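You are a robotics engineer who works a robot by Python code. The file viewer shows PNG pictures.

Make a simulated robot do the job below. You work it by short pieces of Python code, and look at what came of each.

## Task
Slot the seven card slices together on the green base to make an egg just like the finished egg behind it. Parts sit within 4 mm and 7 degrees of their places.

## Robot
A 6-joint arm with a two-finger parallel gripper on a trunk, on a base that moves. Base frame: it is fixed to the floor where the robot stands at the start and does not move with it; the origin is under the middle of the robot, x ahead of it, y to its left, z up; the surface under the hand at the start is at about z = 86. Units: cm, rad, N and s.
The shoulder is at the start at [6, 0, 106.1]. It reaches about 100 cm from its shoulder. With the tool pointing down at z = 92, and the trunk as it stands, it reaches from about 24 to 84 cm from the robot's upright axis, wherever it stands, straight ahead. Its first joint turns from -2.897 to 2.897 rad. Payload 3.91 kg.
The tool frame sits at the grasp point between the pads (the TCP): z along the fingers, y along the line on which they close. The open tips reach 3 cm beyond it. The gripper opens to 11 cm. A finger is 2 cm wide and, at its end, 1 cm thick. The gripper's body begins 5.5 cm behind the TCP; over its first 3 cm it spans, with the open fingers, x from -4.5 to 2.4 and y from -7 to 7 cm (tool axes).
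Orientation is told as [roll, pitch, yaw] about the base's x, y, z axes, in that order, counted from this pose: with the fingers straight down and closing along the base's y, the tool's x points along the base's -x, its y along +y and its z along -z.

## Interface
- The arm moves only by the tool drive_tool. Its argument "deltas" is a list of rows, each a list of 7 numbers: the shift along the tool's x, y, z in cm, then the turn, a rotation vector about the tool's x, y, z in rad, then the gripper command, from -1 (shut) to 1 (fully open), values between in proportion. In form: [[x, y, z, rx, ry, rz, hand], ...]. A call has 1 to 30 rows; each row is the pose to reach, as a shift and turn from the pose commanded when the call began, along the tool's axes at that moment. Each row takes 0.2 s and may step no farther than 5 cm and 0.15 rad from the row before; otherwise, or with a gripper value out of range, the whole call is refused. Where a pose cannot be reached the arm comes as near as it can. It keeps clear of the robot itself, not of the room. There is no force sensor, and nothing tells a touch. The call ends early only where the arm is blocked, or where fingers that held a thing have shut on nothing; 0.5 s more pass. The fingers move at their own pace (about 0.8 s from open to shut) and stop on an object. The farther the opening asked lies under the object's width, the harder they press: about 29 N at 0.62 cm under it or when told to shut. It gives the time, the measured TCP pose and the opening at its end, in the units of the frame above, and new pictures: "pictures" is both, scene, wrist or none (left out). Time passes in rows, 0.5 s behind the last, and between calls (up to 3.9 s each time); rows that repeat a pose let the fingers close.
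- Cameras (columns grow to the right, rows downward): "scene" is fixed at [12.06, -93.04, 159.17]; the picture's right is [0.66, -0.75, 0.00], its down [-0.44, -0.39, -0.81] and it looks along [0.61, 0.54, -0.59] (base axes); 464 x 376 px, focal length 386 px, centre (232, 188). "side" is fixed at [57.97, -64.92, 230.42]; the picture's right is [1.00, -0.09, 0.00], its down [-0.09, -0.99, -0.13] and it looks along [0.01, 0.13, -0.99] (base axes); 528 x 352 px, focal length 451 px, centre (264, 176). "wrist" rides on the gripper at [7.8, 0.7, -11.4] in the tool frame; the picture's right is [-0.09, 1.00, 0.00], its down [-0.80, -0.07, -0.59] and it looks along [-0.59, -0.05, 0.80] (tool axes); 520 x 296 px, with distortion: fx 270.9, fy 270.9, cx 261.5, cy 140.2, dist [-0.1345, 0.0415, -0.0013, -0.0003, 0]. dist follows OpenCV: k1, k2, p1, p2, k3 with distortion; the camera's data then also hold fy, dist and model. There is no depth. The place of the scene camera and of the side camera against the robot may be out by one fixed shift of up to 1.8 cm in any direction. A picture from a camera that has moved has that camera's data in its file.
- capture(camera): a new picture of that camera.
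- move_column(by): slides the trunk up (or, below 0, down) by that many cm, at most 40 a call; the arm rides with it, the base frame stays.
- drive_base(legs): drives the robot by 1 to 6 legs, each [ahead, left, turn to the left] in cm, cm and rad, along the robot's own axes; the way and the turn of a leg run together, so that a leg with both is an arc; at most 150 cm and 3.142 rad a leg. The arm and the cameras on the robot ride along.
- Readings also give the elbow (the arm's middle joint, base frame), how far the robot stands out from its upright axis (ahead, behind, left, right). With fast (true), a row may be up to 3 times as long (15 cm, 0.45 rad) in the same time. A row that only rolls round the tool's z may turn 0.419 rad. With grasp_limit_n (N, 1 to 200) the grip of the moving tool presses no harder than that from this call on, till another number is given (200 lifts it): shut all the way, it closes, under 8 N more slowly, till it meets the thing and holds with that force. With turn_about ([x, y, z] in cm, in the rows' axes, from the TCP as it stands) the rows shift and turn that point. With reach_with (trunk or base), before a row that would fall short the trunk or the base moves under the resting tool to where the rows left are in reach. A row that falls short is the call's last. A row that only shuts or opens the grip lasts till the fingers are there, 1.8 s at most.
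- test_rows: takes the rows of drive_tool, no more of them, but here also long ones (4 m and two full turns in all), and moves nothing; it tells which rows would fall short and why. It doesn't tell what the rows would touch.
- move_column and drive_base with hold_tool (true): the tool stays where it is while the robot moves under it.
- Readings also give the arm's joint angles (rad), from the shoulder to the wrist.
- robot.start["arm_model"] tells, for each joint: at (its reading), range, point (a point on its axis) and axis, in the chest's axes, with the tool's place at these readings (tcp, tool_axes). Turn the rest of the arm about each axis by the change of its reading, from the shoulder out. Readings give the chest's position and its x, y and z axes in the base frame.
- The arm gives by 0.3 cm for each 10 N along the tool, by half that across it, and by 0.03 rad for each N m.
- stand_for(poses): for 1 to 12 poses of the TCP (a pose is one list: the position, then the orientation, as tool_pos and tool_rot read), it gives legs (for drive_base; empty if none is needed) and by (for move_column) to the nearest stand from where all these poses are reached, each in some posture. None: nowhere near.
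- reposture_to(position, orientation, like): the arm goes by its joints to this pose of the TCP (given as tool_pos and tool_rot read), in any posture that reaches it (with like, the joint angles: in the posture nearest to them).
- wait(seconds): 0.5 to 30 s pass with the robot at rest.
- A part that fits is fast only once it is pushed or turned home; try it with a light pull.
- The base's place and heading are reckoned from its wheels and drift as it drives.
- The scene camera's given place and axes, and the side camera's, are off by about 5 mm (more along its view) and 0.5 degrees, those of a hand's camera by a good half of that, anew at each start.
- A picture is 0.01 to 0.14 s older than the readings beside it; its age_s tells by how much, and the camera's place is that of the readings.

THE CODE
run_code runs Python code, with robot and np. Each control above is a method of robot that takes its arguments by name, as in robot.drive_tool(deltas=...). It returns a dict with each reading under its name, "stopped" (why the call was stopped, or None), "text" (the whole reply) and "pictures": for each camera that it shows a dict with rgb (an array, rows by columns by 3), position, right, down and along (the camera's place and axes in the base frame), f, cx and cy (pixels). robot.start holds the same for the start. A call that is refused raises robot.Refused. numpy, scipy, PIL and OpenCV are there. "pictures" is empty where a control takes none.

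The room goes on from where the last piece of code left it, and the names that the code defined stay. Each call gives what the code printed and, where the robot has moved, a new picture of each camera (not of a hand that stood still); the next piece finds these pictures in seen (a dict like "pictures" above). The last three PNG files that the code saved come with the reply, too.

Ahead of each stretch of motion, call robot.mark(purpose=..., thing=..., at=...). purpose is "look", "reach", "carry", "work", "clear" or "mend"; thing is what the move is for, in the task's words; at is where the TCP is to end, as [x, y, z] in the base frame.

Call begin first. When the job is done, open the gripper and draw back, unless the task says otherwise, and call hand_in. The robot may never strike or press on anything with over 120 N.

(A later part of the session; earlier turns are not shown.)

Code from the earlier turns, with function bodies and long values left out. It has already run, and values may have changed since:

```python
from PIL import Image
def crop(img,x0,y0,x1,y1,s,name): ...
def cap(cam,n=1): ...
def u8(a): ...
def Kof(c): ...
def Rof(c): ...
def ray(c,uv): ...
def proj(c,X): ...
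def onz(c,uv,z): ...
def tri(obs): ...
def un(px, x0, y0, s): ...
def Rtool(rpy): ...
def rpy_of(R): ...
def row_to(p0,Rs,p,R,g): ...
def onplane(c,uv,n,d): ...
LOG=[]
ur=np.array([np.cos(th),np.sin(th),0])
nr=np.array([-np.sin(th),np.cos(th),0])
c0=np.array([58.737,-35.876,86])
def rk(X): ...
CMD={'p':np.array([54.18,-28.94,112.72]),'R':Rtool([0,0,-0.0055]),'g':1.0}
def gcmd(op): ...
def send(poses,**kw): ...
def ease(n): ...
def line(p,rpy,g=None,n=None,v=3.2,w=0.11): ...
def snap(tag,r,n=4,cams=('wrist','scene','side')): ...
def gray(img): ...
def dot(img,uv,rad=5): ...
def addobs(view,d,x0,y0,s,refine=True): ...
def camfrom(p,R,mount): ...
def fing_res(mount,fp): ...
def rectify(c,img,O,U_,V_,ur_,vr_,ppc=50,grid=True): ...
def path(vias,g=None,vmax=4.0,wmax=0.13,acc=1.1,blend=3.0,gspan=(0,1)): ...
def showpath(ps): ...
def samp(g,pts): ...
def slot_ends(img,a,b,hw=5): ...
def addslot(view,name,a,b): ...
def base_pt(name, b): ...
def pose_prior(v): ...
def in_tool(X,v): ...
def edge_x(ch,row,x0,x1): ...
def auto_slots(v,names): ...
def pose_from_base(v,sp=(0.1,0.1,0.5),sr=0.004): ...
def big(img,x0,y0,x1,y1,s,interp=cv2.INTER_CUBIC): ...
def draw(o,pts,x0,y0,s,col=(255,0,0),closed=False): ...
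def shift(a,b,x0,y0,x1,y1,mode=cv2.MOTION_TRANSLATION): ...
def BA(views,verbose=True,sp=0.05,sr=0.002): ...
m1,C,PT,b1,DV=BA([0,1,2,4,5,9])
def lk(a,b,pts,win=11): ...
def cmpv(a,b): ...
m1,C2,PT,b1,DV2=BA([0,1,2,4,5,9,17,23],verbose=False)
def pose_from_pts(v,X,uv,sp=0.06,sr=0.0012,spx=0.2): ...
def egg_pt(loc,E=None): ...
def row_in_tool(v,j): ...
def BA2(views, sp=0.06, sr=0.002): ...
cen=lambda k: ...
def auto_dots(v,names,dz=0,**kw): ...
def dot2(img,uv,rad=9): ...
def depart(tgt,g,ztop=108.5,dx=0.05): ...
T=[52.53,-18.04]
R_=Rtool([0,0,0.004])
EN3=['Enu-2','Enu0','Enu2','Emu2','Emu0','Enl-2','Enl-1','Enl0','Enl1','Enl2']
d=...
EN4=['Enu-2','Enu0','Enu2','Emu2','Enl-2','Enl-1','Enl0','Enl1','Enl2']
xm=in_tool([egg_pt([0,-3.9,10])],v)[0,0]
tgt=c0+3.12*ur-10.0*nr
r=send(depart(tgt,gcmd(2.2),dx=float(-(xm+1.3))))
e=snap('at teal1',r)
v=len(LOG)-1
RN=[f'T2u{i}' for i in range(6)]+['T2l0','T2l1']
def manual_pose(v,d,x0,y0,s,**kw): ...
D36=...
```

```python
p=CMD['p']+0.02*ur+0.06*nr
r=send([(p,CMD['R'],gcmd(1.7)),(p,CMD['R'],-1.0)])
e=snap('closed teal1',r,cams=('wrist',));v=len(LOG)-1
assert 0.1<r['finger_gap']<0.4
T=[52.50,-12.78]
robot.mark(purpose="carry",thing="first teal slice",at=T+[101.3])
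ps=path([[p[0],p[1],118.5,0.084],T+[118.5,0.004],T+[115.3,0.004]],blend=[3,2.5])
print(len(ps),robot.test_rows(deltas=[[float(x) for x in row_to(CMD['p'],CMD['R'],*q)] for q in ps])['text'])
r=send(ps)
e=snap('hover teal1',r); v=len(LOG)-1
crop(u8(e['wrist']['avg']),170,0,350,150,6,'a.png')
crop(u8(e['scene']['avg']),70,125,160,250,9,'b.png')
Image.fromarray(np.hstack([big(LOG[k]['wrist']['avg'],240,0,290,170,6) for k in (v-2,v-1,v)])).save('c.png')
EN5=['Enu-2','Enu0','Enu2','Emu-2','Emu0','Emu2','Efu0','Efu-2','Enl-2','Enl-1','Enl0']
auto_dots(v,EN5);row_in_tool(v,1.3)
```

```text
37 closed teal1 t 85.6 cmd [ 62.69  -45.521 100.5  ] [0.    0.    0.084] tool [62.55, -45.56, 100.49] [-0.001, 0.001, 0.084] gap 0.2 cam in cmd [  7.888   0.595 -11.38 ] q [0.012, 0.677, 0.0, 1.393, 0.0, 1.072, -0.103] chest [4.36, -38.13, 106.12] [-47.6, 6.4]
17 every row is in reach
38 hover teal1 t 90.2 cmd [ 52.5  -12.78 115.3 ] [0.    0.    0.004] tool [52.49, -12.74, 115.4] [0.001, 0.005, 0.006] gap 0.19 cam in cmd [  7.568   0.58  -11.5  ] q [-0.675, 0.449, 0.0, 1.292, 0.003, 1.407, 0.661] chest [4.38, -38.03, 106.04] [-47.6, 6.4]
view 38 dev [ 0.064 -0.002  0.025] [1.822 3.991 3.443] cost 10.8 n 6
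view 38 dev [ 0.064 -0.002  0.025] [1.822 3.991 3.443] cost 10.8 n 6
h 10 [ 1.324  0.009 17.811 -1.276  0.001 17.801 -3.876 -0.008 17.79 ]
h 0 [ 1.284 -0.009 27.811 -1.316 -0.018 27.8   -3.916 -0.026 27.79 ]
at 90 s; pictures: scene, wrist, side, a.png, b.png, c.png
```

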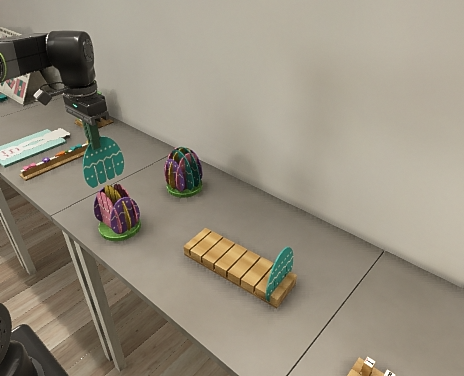

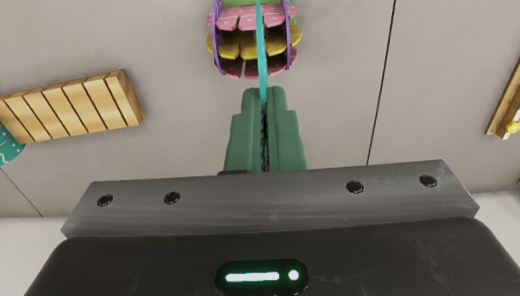

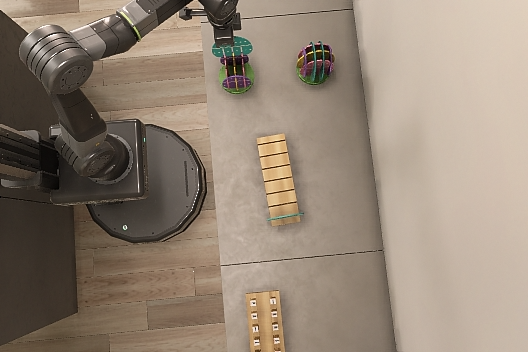

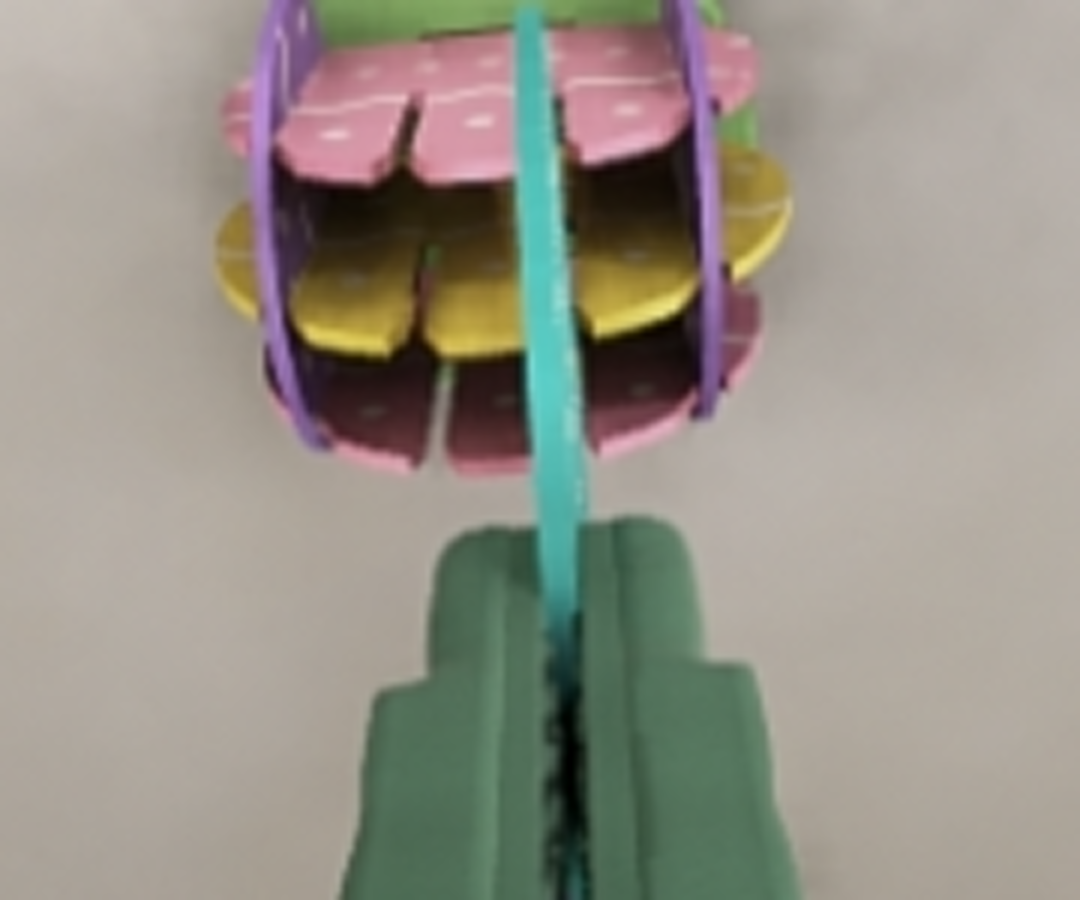

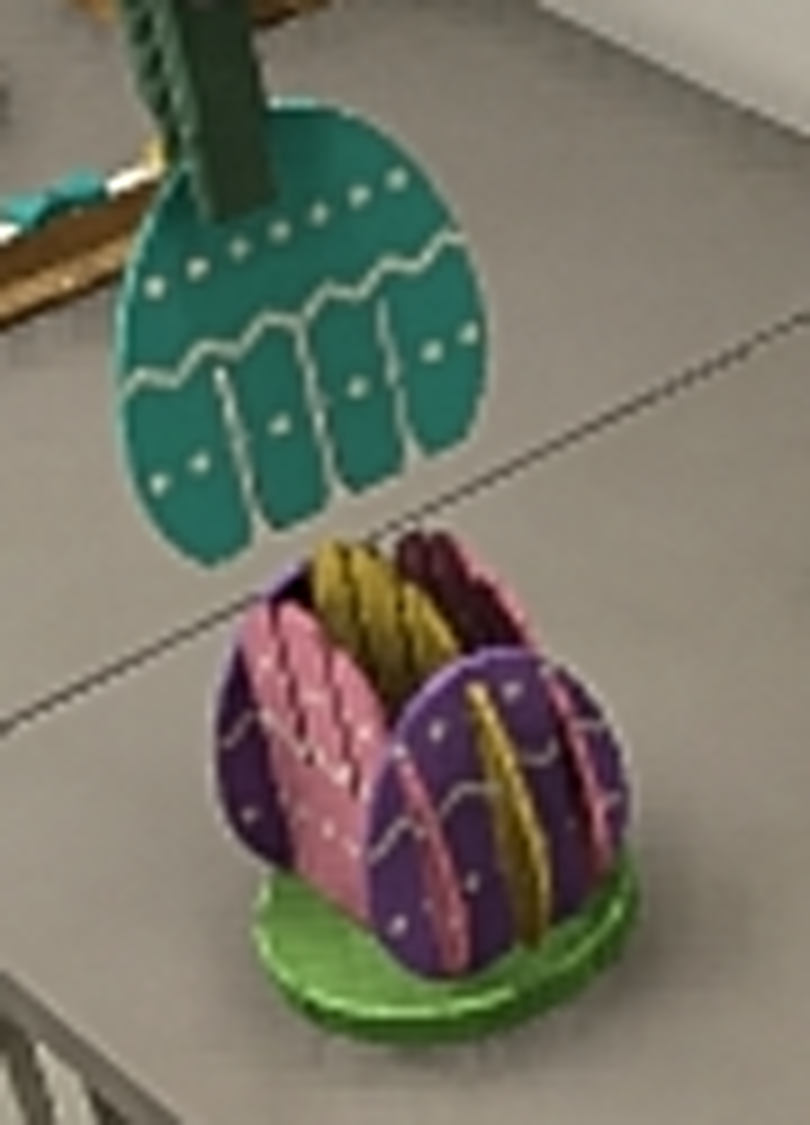

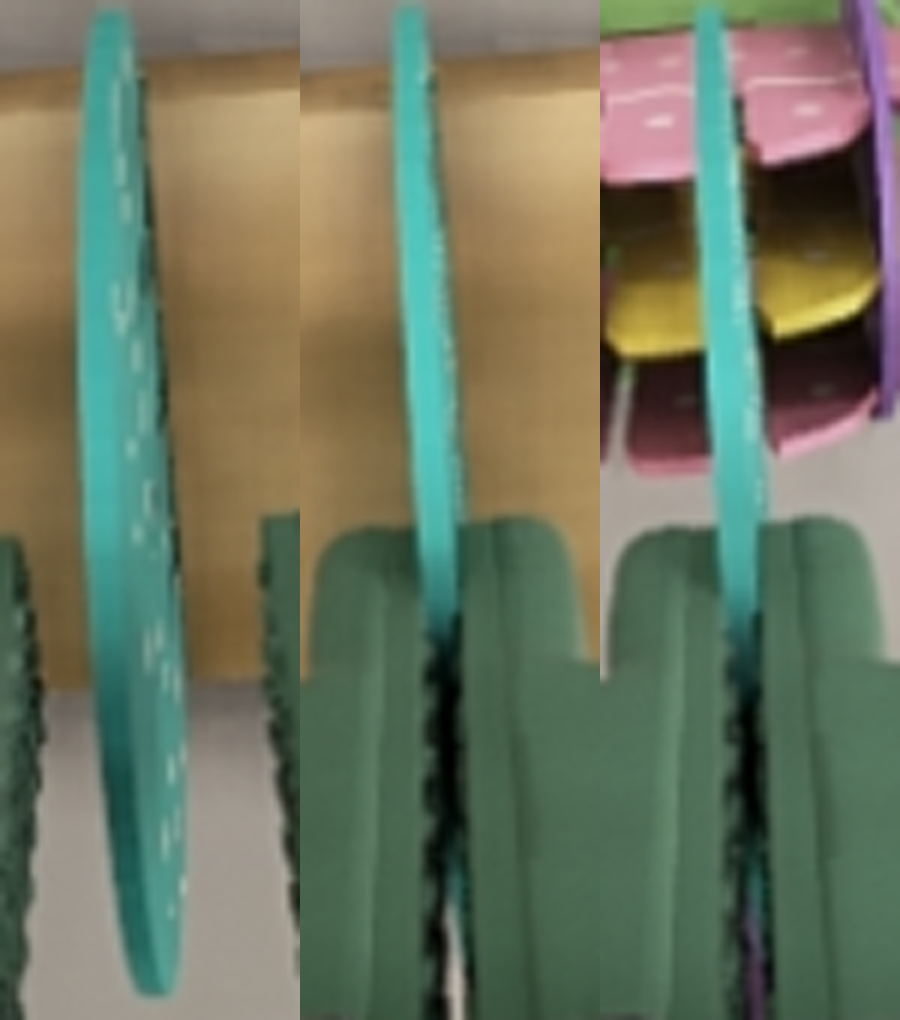

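```python
T=[52.50,-12.79];R_=Rtool([0,0,0.003])
robot.mark(purpose="work",thing="first teal slice into the uprights' slots",at=T+[101.3])
ZS=(115.0,114.4,113.7,113.0,112.2,111.2,110.0,108.7,107.4,106.1,104.9,103.9,103.0,102.2,101.55,101.1,100.9)
r=send([(np.array(T+[z]),R_,-1.0) for z in ZS])
e=snap('in teal1',r); v=len(LOG)-1
crop(u8(e['wrist']['avg']),130,0,350,180,5,'a.png')
crop(u8(e['scene']['avg']),70,140,160,250,9,'b.png')
EN6=['Enu-2','Enu0','Enu2','Emu-2','Enl-2','Enl-1','Enl0','Enl2']
auto_dots(v,EN6,dz=0.35,sp=(0.08,0.08,0.6));row_in_tool(v,1.3)
```

```text
39 in teal1 t 93.8 cmd [ 52.5  -12.79 100.9 ] [0.    0.    0.003] tool [52.43, -12.79, 101.29] [0.001, 0.002, 0.008] gap 0.2 cam in cmd [  7.838   0.614 -11.63 ] q [-0.677, 0.6, 0.0, 1.504, 0.002, 1.038, 0.663] chest [4.34, -38.03, 106.07] [-47.6, 6.4]
view 39 dev [-0.062  0.046  0.325] [0.37  1.939 4.291] cost 16.9 n 8
view 39 dev [-0.062  0.046  0.326] [0.366 1.936 4.293] cost 16.9 n 8
h 10 [ 1.262  0.001  3.709 -1.338 -0.007  3.703 -3.938 -0.015  3.698]
h 0 [ 1.243 -0.002 13.708 -1.357 -0.011 13.703 -3.957 -0.019 13.698]
at 94 s; pictures: scene, wrist, side, a.png, b.png
```

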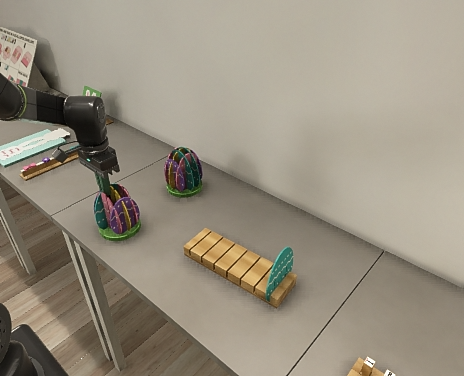

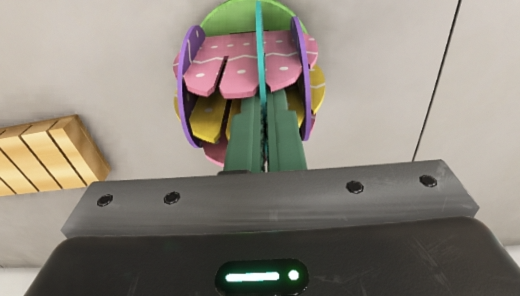

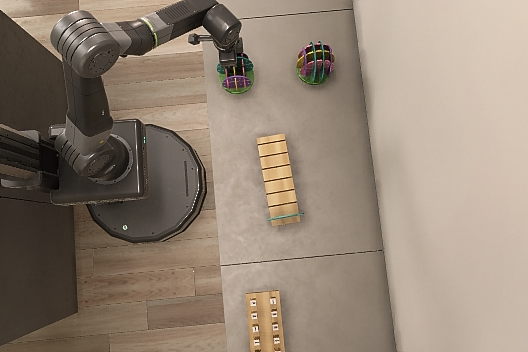

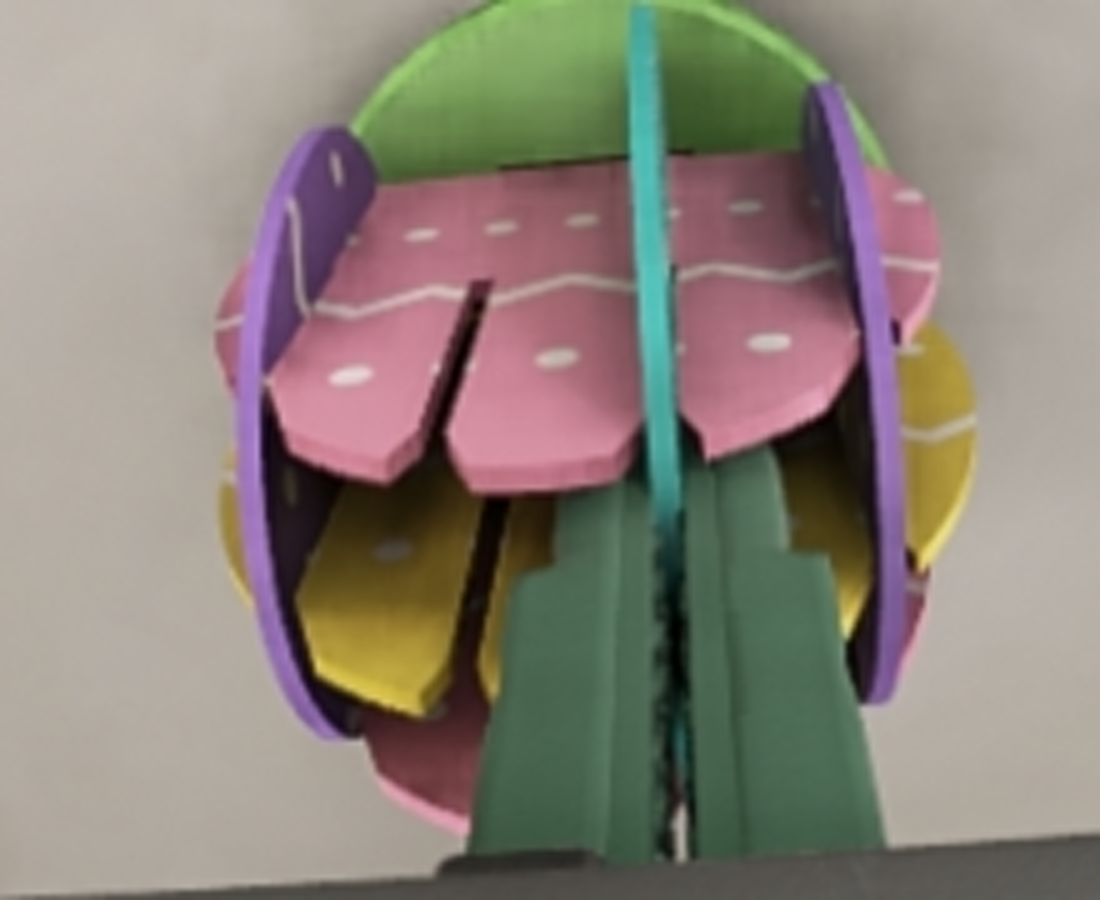

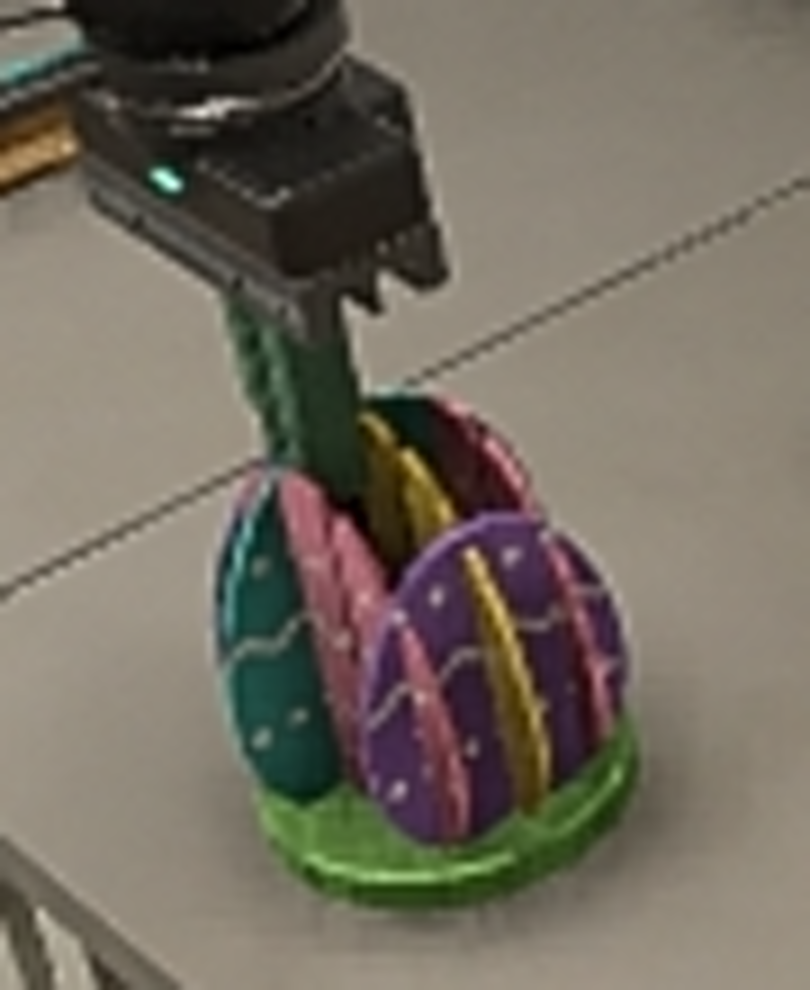

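```python
robot.mark(purpose="work",thing="first teal slice, light pull",at=[52.5,-12.79,101.36])
r=send(line([52.50,-12.79,101.36],[0,0,0.003],n=3))
e=snap('pull teal1',r); v=len(LOG)-1
d=lk(LOG[v-1]['wrist']['avg'],e['wrist']['avg'],un([[351,376],[557,358],[770,342],[393,550],[582,220]],130,0,5),15);print(d.T)
assert np.abs(d).max()<2.0
robot.mark(purpose="clear",thing="first teal slice",at=[52.5,-12.79,109.0])
r=send([(CMD['p'],CMD['R'],gcmd(1.3))])
e=snap('released teal1',r); v=len(LOG)-1
auto_dots(v,EN6,sp=(0.1,0.1,0.1));row_in_tool(v,1.3)
crop(u8(e['wrist']['avg']),130,0,350,180,5,'c.png')
xm=in_tool([egg_pt([0,1.3,11])],v)[0,0]
assert abs(xm+1.3)<0.15
tgt=c0+3.19*ur-25.97*nr; tgt[2]=100.5
robot.mark(purpose="reach",thing="second teal slice",at=[float(x) for x in tgt])
r=send(depart(tgt,gcmd(2.3),dx=float(-(xm+1.3))))
e=snap('at teal2',r);v=len(LOG)-1
crop(u8(e['wrist']['avg']),120,0,520,190,4,'a.png')
Image.fromarray(np.hstack([big(LOG[k]['wrist']['avg'],240,0,330,170,6) for k in (36,v)])).save('b.png')
```

```text
40 pull teal1 t 94.7 cmd [ 52.5  -12.79 101.36] [0.    0.    0.003] tool [52.42, -12.75, 101.38] [0.001, 0.005, 0.007] gap 0.19 cam in cmd [  7.688   0.613 -11.45 ] q [-0.677, 0.599, 0.0, 1.501, 0.003, 1.045, 0.661] chest [4.4, -38.01, 106.03] [-47.6, 6.4]
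[[ 0.181  0.415 -0.256  0.197  0.481]
 [-1.518 -1.543 -1.495 -1.073 -0.925]]
41 released teal1 t 95.6 cmd [ 52.5  -12.79 101.36] [0.    0.    0.003] tool [52.43, -12.72, 101.42] [-0.002, 0.008, 0.008] gap 1.28 cam in cmd [  7.678   0.623 -11.54 ] q [-0.677, 0.6, 0.0, 1.497, 0.003, 1.049, 0.661] chest [4.39, -38.01, 106.04] [-47.6, 6.4]
view 41 dev [-0.011  0.044 -0.026] [-0.126  6.038  4.629] cost 11.3 n 8
view 41 dev [-0.011  0.044 -0.025] [-0.13   6.032  4.632] cost 11.2 n 8
h 10 [ 1.297  0.007  3.823 -1.303 -0.003  3.807 -3.902 -0.012  3.792]
h 0 [ 1.237  0.008 13.823 -1.363 -0.002 13.807 -3.963 -0.011 13.792]
42 at teal2 t 100.9 cmd [ 64.069 -61.492 100.5  ] [0.    0.    0.084] tool [63.96, -61.7, 100.55] [0.001, 0.0, 0.087] gap 2.35 cam in cmd [  7.717   0.592 -11.48 ] q [0.295, 0.791, 0.0, 1.187, 0.002, 1.164, -0.387] chest [4.41, -38.19, 106.03] [-47.6, 6.4]
at 101 s; pictures: scene, wrist, side, c.png, a.png, b.png
```

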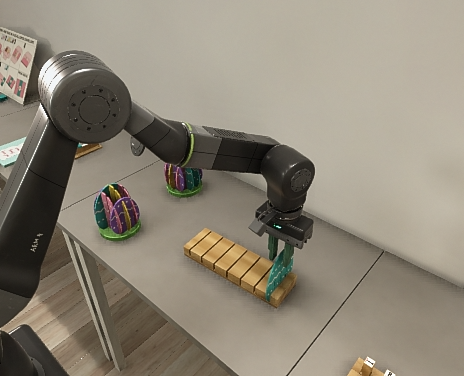

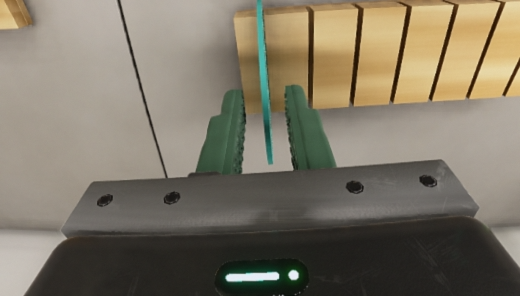

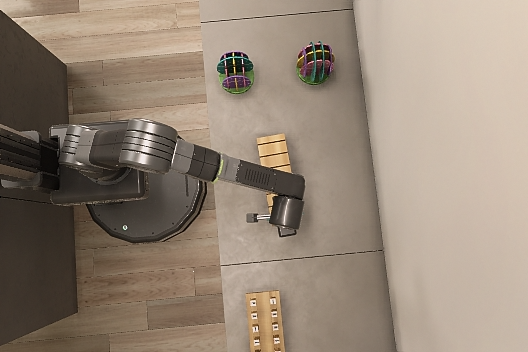

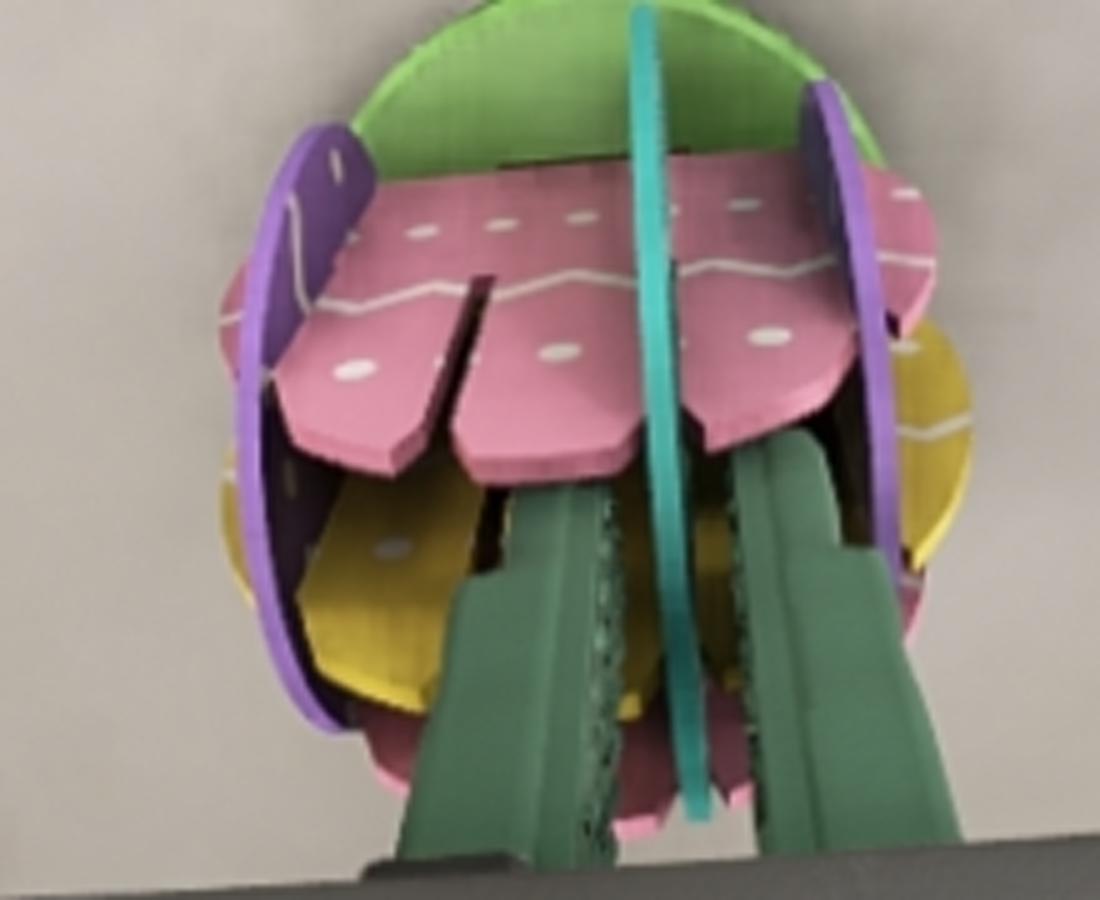

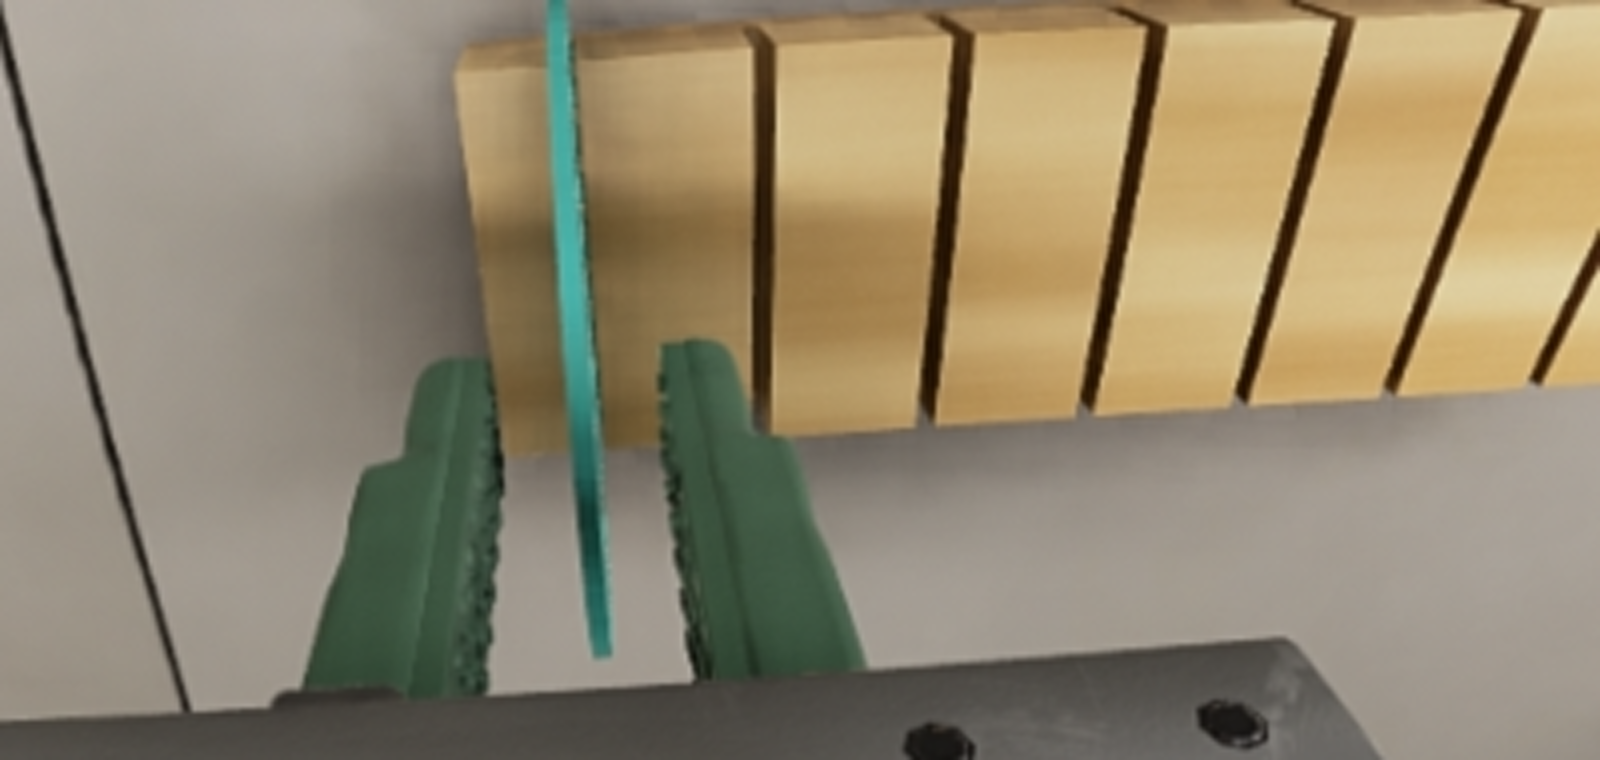

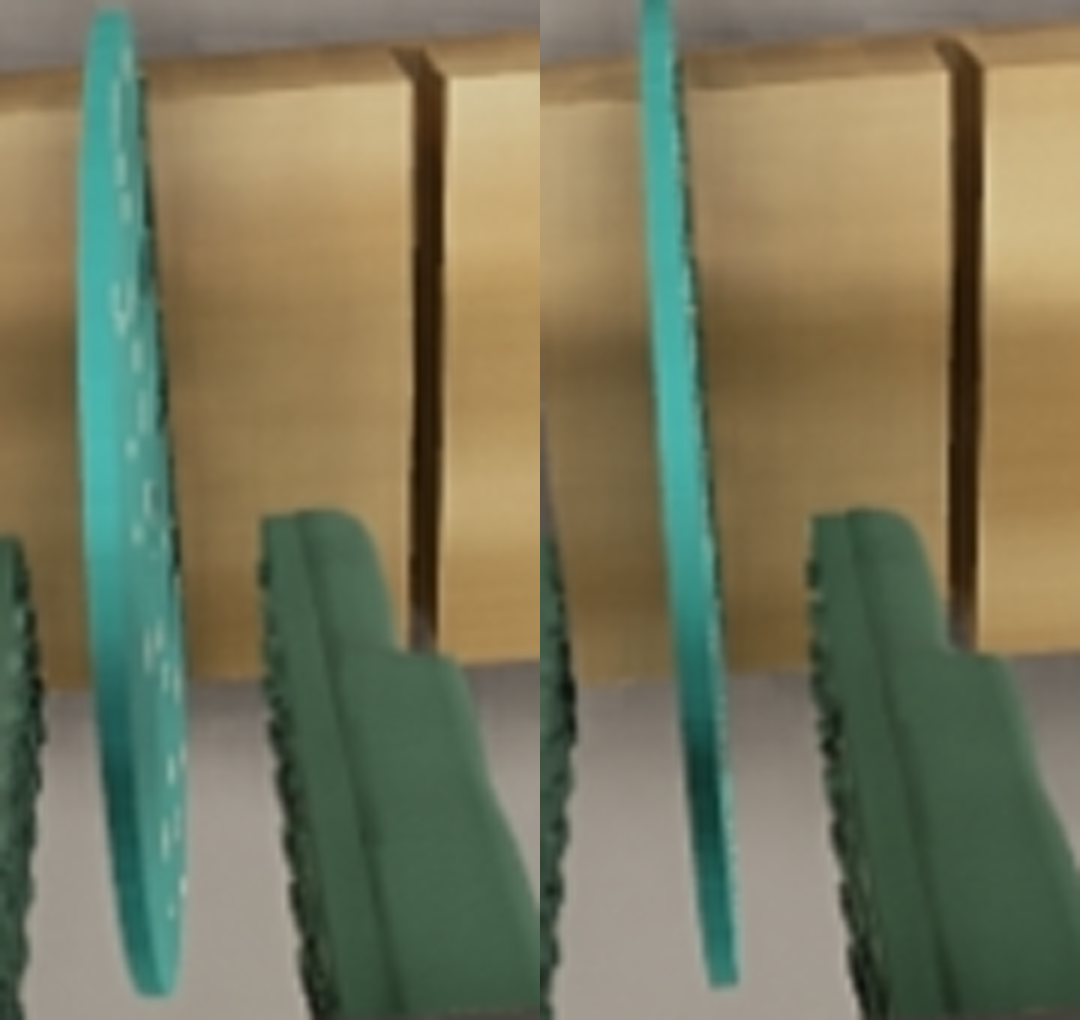

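```python
p=CMD['p']-0.07*ur+0.05*nr
r=send([(p,CMD['R'],gcmd(1.8)),(p,CMD['R'],-1.0)])
e=snap('closed teal2',r,cams=('wrist',));v=len(LOG)-1
assert 0.1<r['finger_gap']<0.4
T=[52.52,-15.41]
robot.mark(purpose="carry",thing="second teal slice",at=T+[101.3])
ps=path([[p[0],p[1],112,0.084],[55.5,-27,118.5,0.02],T+[118.5,0.002],T+[115.3,0.002]],blend=[4,5,2.5])
showpath(ps)
r=send(ps)
e=snap('hover teal2',r); v=len(LOG)-1
crop(u8(e['wrist']['avg']),190,0,370,150,6,'a.png')
crop(u8(e['scene']['avg']),70,125,160,250,9,'b.png')
Image.fromarray(np.hstack([big(LOG[k]['wrist']['avg'],240,0,290,170,6) for k in (38,v-2,v-1,v)])).save('c.png')
EN5=['Enu-2','Enu0','Enu2','Emu-2','Emu0','Emu2','Efu0','Efu2','Enl-2','Enl0']
auto_dots(v,EN5);row_in_tool(v,-1.3)
```

```text
43 closed teal2 t 101.8 cmd [ 63.995 -61.448 100.5  ] [0.    0.    0.084] tool [63.89, -61.59, 100.54] [0.003, 0.002, 0.087] gap 0.22 cam in cmd [  7.752   0.48  -11.42 ] q [0.295, 0.789, 0.0, 1.187, 0.002, 1.166, -0.387] chest [4.41, -38.19, 106.03] [-47.6, 6.4]
[ 63.995 -61.448 101.033] [0.    0.    0.084] -1.0
[ 63.995 -61.448 102.63 ] [0.    0.    0.084] -1.0
[ 63.995 -61.448 105.293] [0.    0.    0.084] -1.0
[ 63.972 -61.352 108.965] [0.    0.    0.084] -1.0
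[ 63.405 -59.056 111.947] [0.   0.   0.08] -1.0
[ 62.511 -55.432 113.135] [0.    0.    0.073] -1.0
[ 61.584 -51.673 113.845] [0.    0.    0.066] -1.0
[ 60.657 -47.913 114.554] [0.    0.    0.059] -1.0
[ 59.73  -44.154 115.263] [0.    0.    0.052] -1.0
[ 58.803 -40.395 115.972] [0.    0.    0.045] -1.0
[ 57.876 -36.636 116.682] [0.    0.    0.038] -1.0
[ 56.949 -32.877 117.391] [0.    0.    0.031] -1.0
[ 56.015 -29.106 118.022] [0.    0.    0.024] -1.0
[ 55.058 -25.306 118.379] [0.    0.    0.018] -1.0
[ 54.084 -21.495 118.499] [0.    0.    0.011] -1.0
[ 53.168 -17.932 118.5  ] [0.    0.    0.006] -1.0
[ 52.608 -15.753 117.378] [0.    0.    0.003] -1.0
[ 52.521 -15.415 115.833] [0.    0.    0.002] -1.0
[ 52.52 -15.41 115.3 ] [0.    0.    0.002] -1.0
44 hover teal2 t 106.5 cmd [ 52.52 -15.41 115.3 ] [0.    0.    0.002] tool [52.44, -15.24, 115.2] [0.004, 0.0, 0.0] gap 0.21 cam in cmd [  7.779   0.746 -11.36 ] q [-0.635, 0.419, 0.0, 1.339, 0.003, 1.381, 0.628] chest [4.28, -38.07, 106.11] [-47.6, 6.4]
view 44 dev [-0.012  0.172 -0.033] [ 5.137  0.298 -1.282] cost 18.6 n 8
view 44 dev [-0.012  0.172 -0.038] [ 5.148  0.322 -1.291] cost 19.2 n 8
h 10 [ 1.324 -0.203 17.742 -1.276 -0.194 17.742 -3.876 -0.185 17.741]
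h 0 [ 1.32  -0.254 27.742 -1.28  -0.246 27.742 -3.88  -0.237 27.741]
at 107 s; pictures: scene, wrist, side, a.png, b.png, c.png
```

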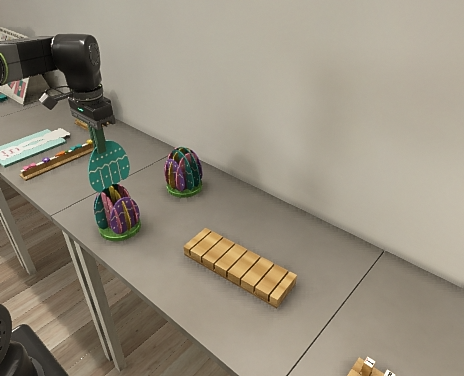

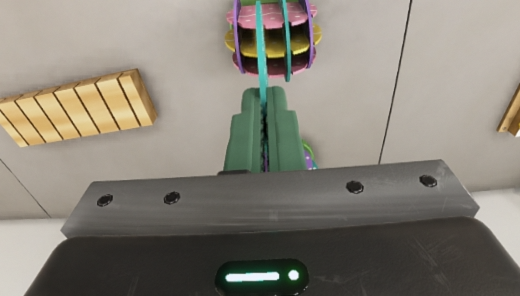

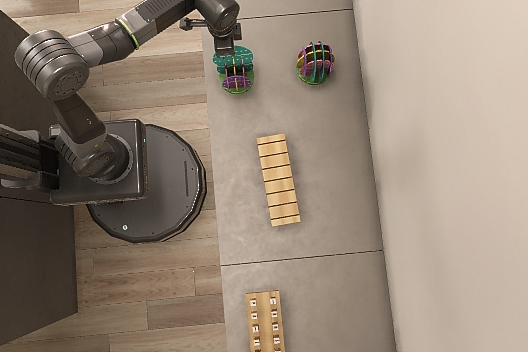

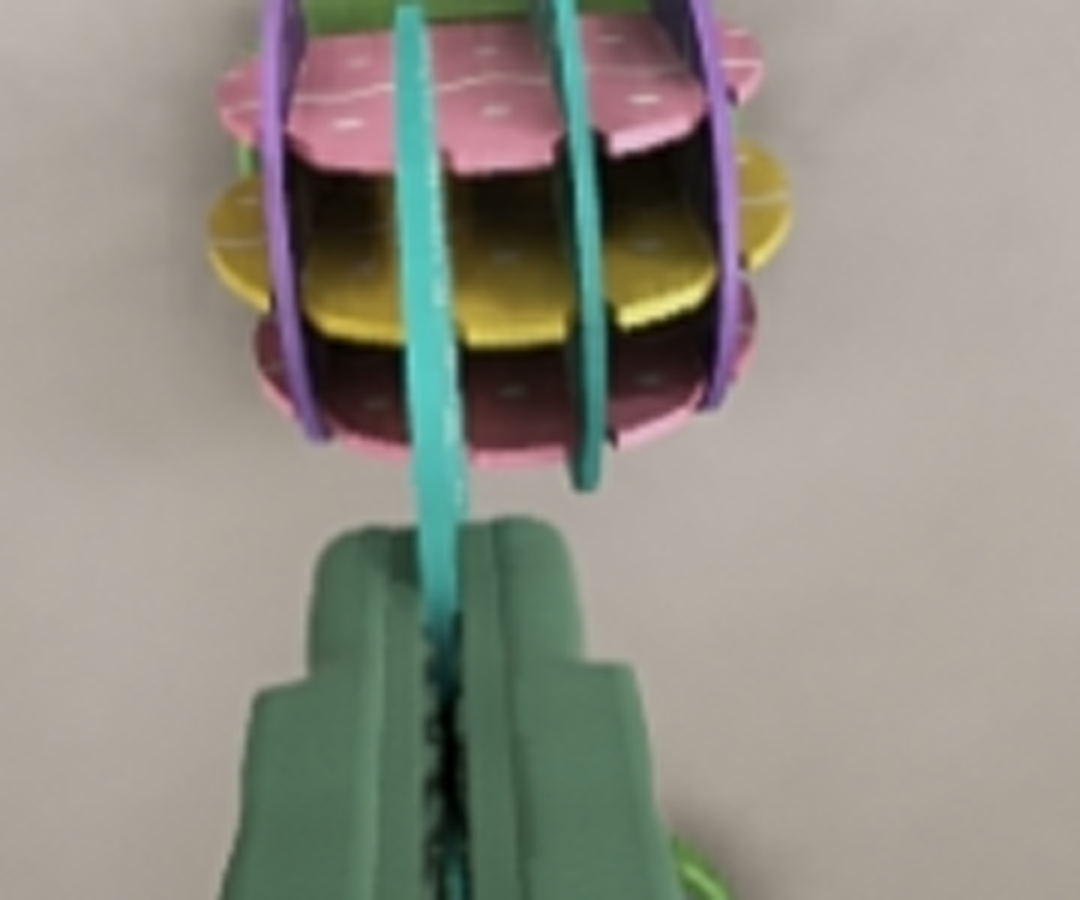

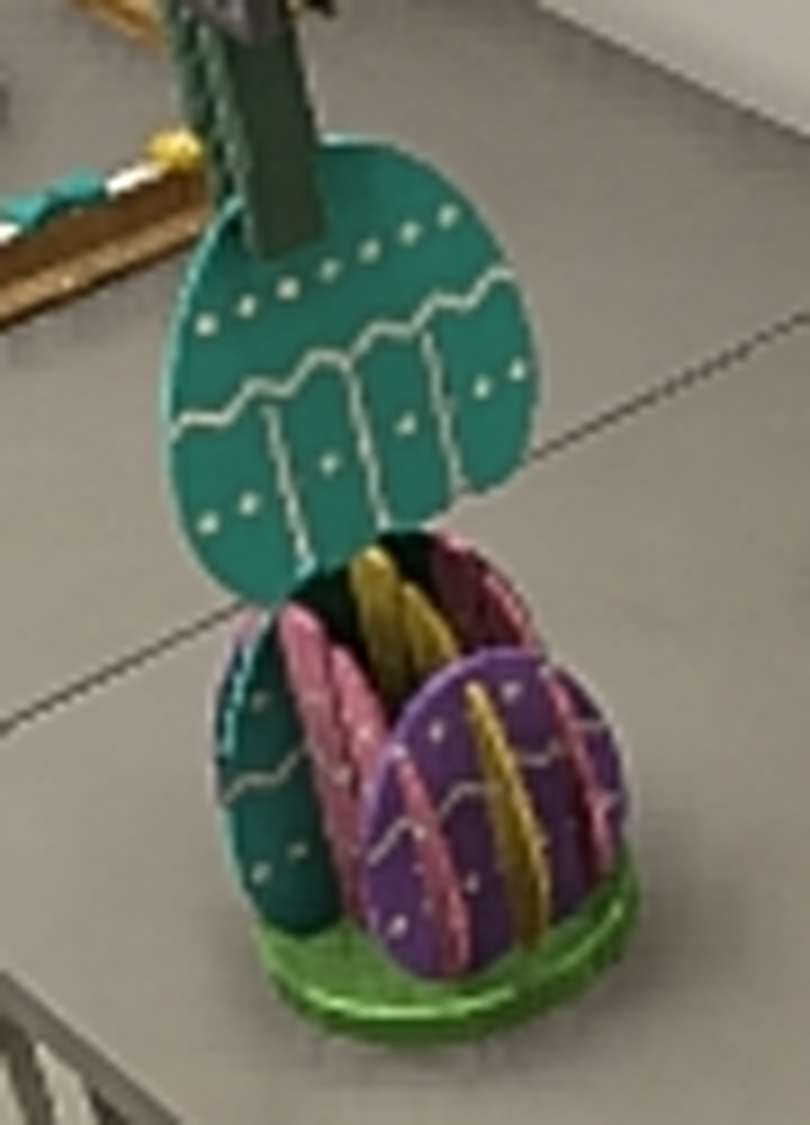

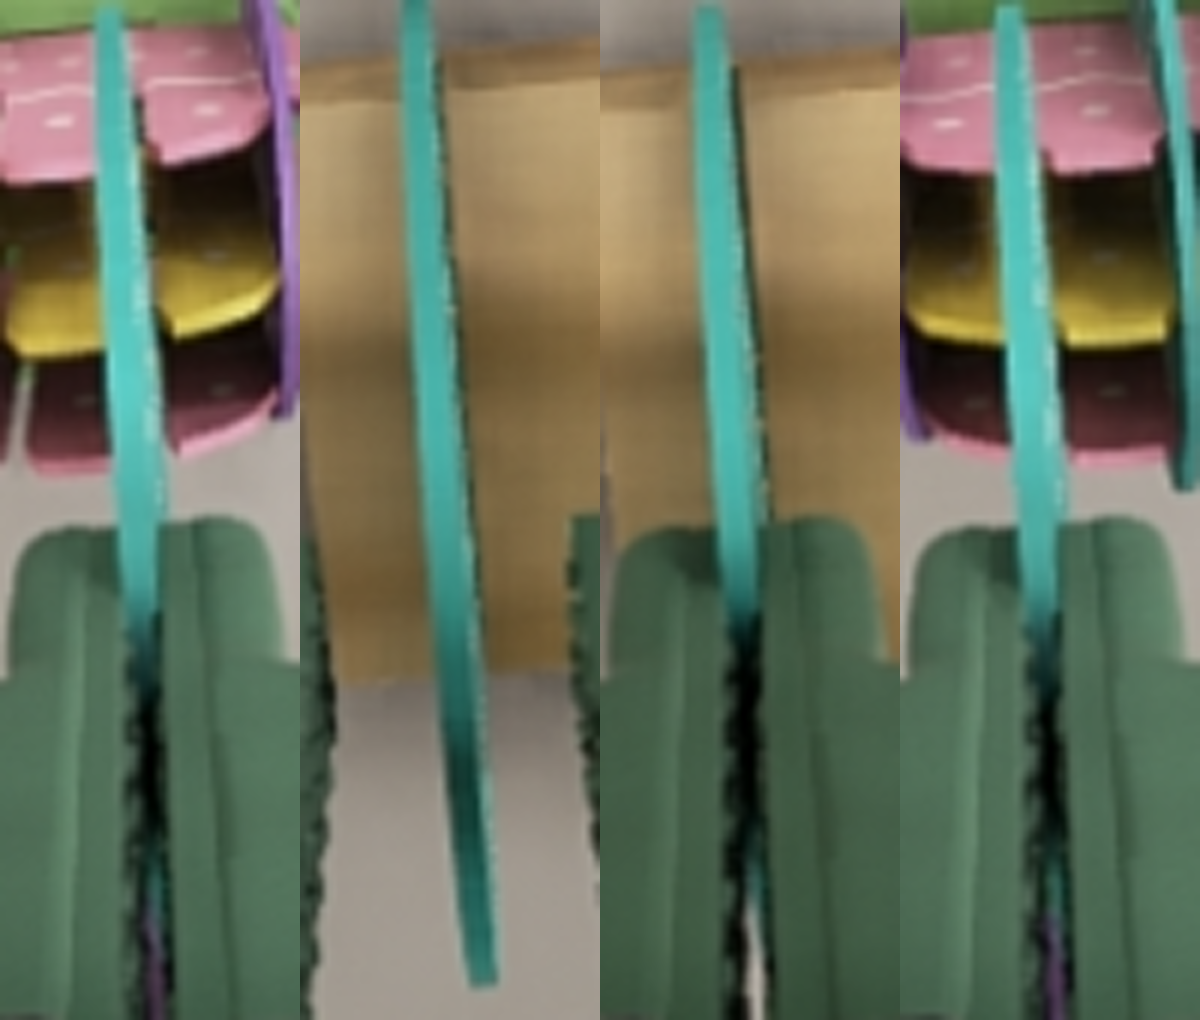

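```python
T=[52.52,-15.54];R_=Rtool([0,0,0.003])
robot.mark(purpose="work",thing="second teal slice into the uprights' slots",at=T+[101.3])
r=send([(np.array(T+[z]),R_,-1.0) for z in (115.05,114.5,113.8,113.1,112.3,111.3,110.1,108.8,107.5,106.3,105.5,105.2)])
e=snap('half teal2',r); v=len(LOG)-1
crop(u8(e['wrist']['avg']),170,0,390,180,5,'a.png')
crop(u8(e['scene']['avg']),70,140,160,250,9,'b.png')
EN7=['Enu-2','Enu0','Enu2','Emu2','Enl-2','Enl0','Enl2']
auto_dots(v,EN7);row_in_tool(v,-1.3)
```

```text
45 half teal2 t 109.2 cmd [ 52.52 -15.54 105.2 ] [0.    0.    0.003] tool [52.51, -15.59, 105.11] [0.004, 0.002, 0.0] gap 0.21 cam in cmd [  7.878   0.624 -11.47 ] q [-0.63, 0.518, 0.0, 1.499, 0.005, 1.121, 0.621] chest [4.29, -38.06, 106.11] [-47.6, 6.4]
view 45 dev [ 0.017  0.149 -0.095] [ 3.369  0.435 -1.542] cost 17.9 n 6
view 45 dev [ 0.017  0.149 -0.094] [ 3.362  0.451 -1.539] cost 17.8 n 6
h 10 [ 1.355  0.017  7.587 -1.245  0.024  7.586 -3.845  0.031  7.585]
h 0 [ 1.351 -0.016 17.587 -1.249 -0.01  17.586 -3.849 -0.003 17.585]
at 109 s; pictures: scene, wrist, side, a.png, b.png
```

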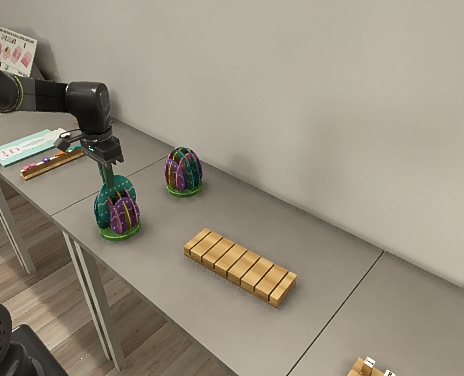

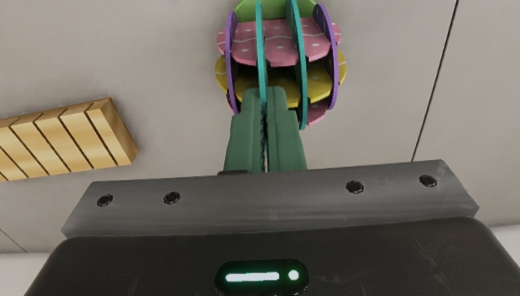

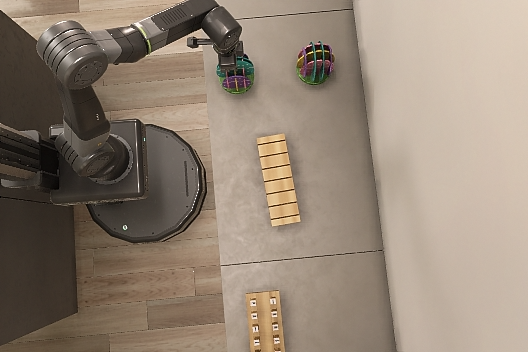

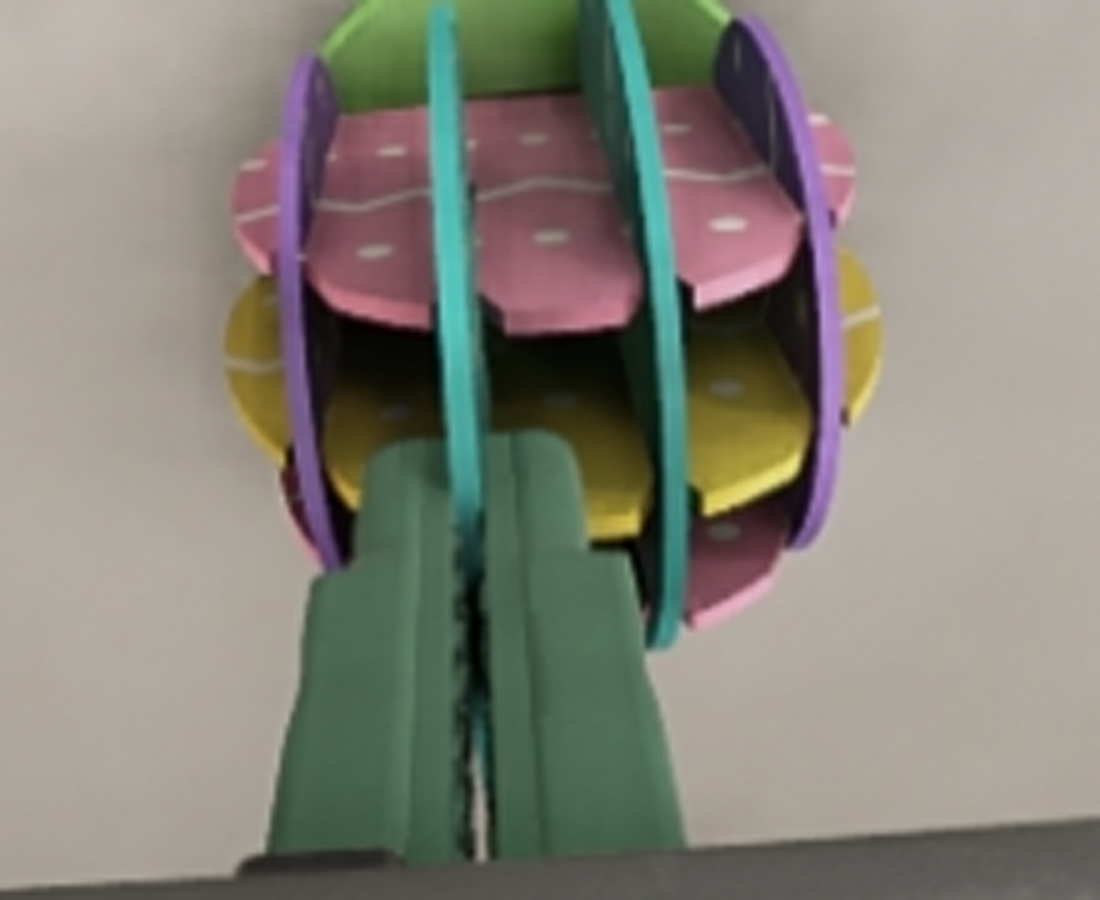

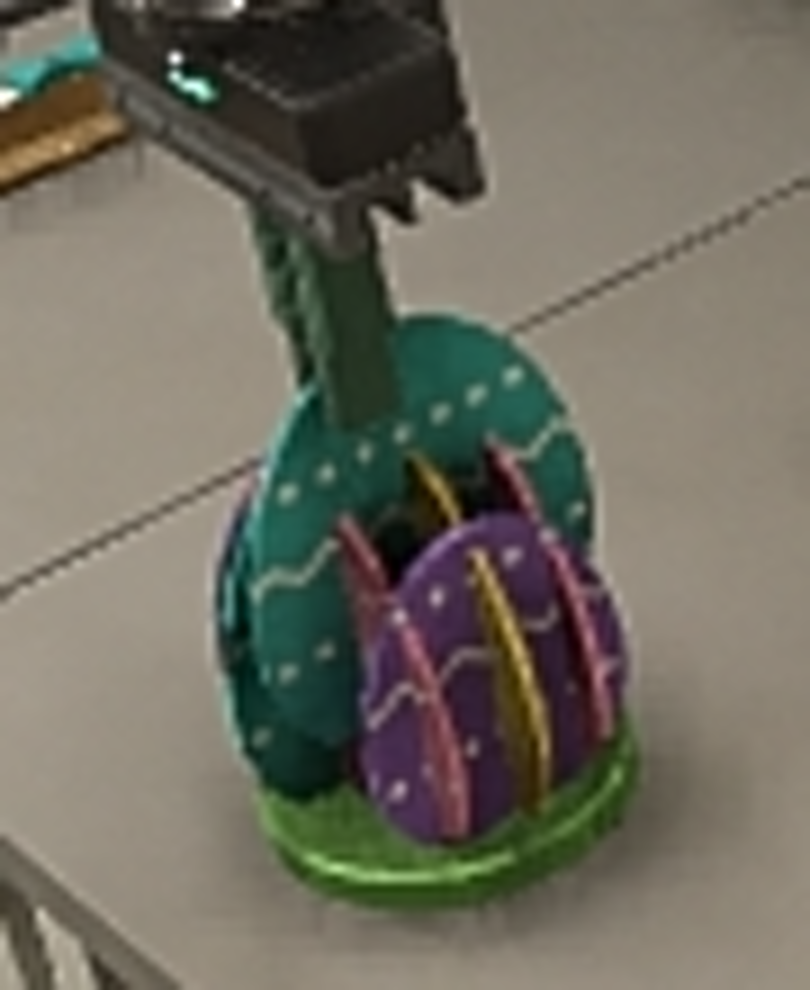

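```python
T=[52.50,-15.52]
r=send([(np.array(T+[z]),R_,-1.0) for z in (104.9,104.3,103.6,102.9,102.2,101.55,101.1,100.9)])
e=snap('in teal2',r); v=len(LOG)-1
crop(u8(e['wrist']['avg']),170,0,390,180,5,'a.png')
crop(u8(e['scene']['avg']),70,140,160,250,9,'b.png')
auto_dots(v,EN7,dz=0.35,sp=(0.1,0.1,0.6));row_in_tool(v,-1.3)
```

```text
46 in teal2 t 111.1 cmd [ 52.5  -15.52 100.9 ] [0.    0.    0.003] tool [52.47, -15.44, 101.42] [0.004, 0.0, 0.0] gap 0.21 cam in cmd [  7.758   0.813 -11.78 ] q [-0.632, 0.576, 0.0, 1.543, 0.005, 1.019, 0.621] chest [4.24, -38.09, 106.13] [-47.6, 6.4]
view 46 dev [0.059 0.16  0.25 ] [ 2.882  0.339 -2.048] cost 9.7 n 6
view 46 dev [0.061 0.162 0.246] [ 2.843  0.36  -2.043] cost 10.3 n 6
h 10 [ 1.381 -0.001  3.627 -1.219  0.007  3.626 -3.819  0.015  3.625]
h 0 [ 1.377 -0.03  13.627 -1.223 -0.022 13.626 -3.823 -0.014 13.625]
at 111 s; pictures: scene, wrist, side, a.png, b.png
```

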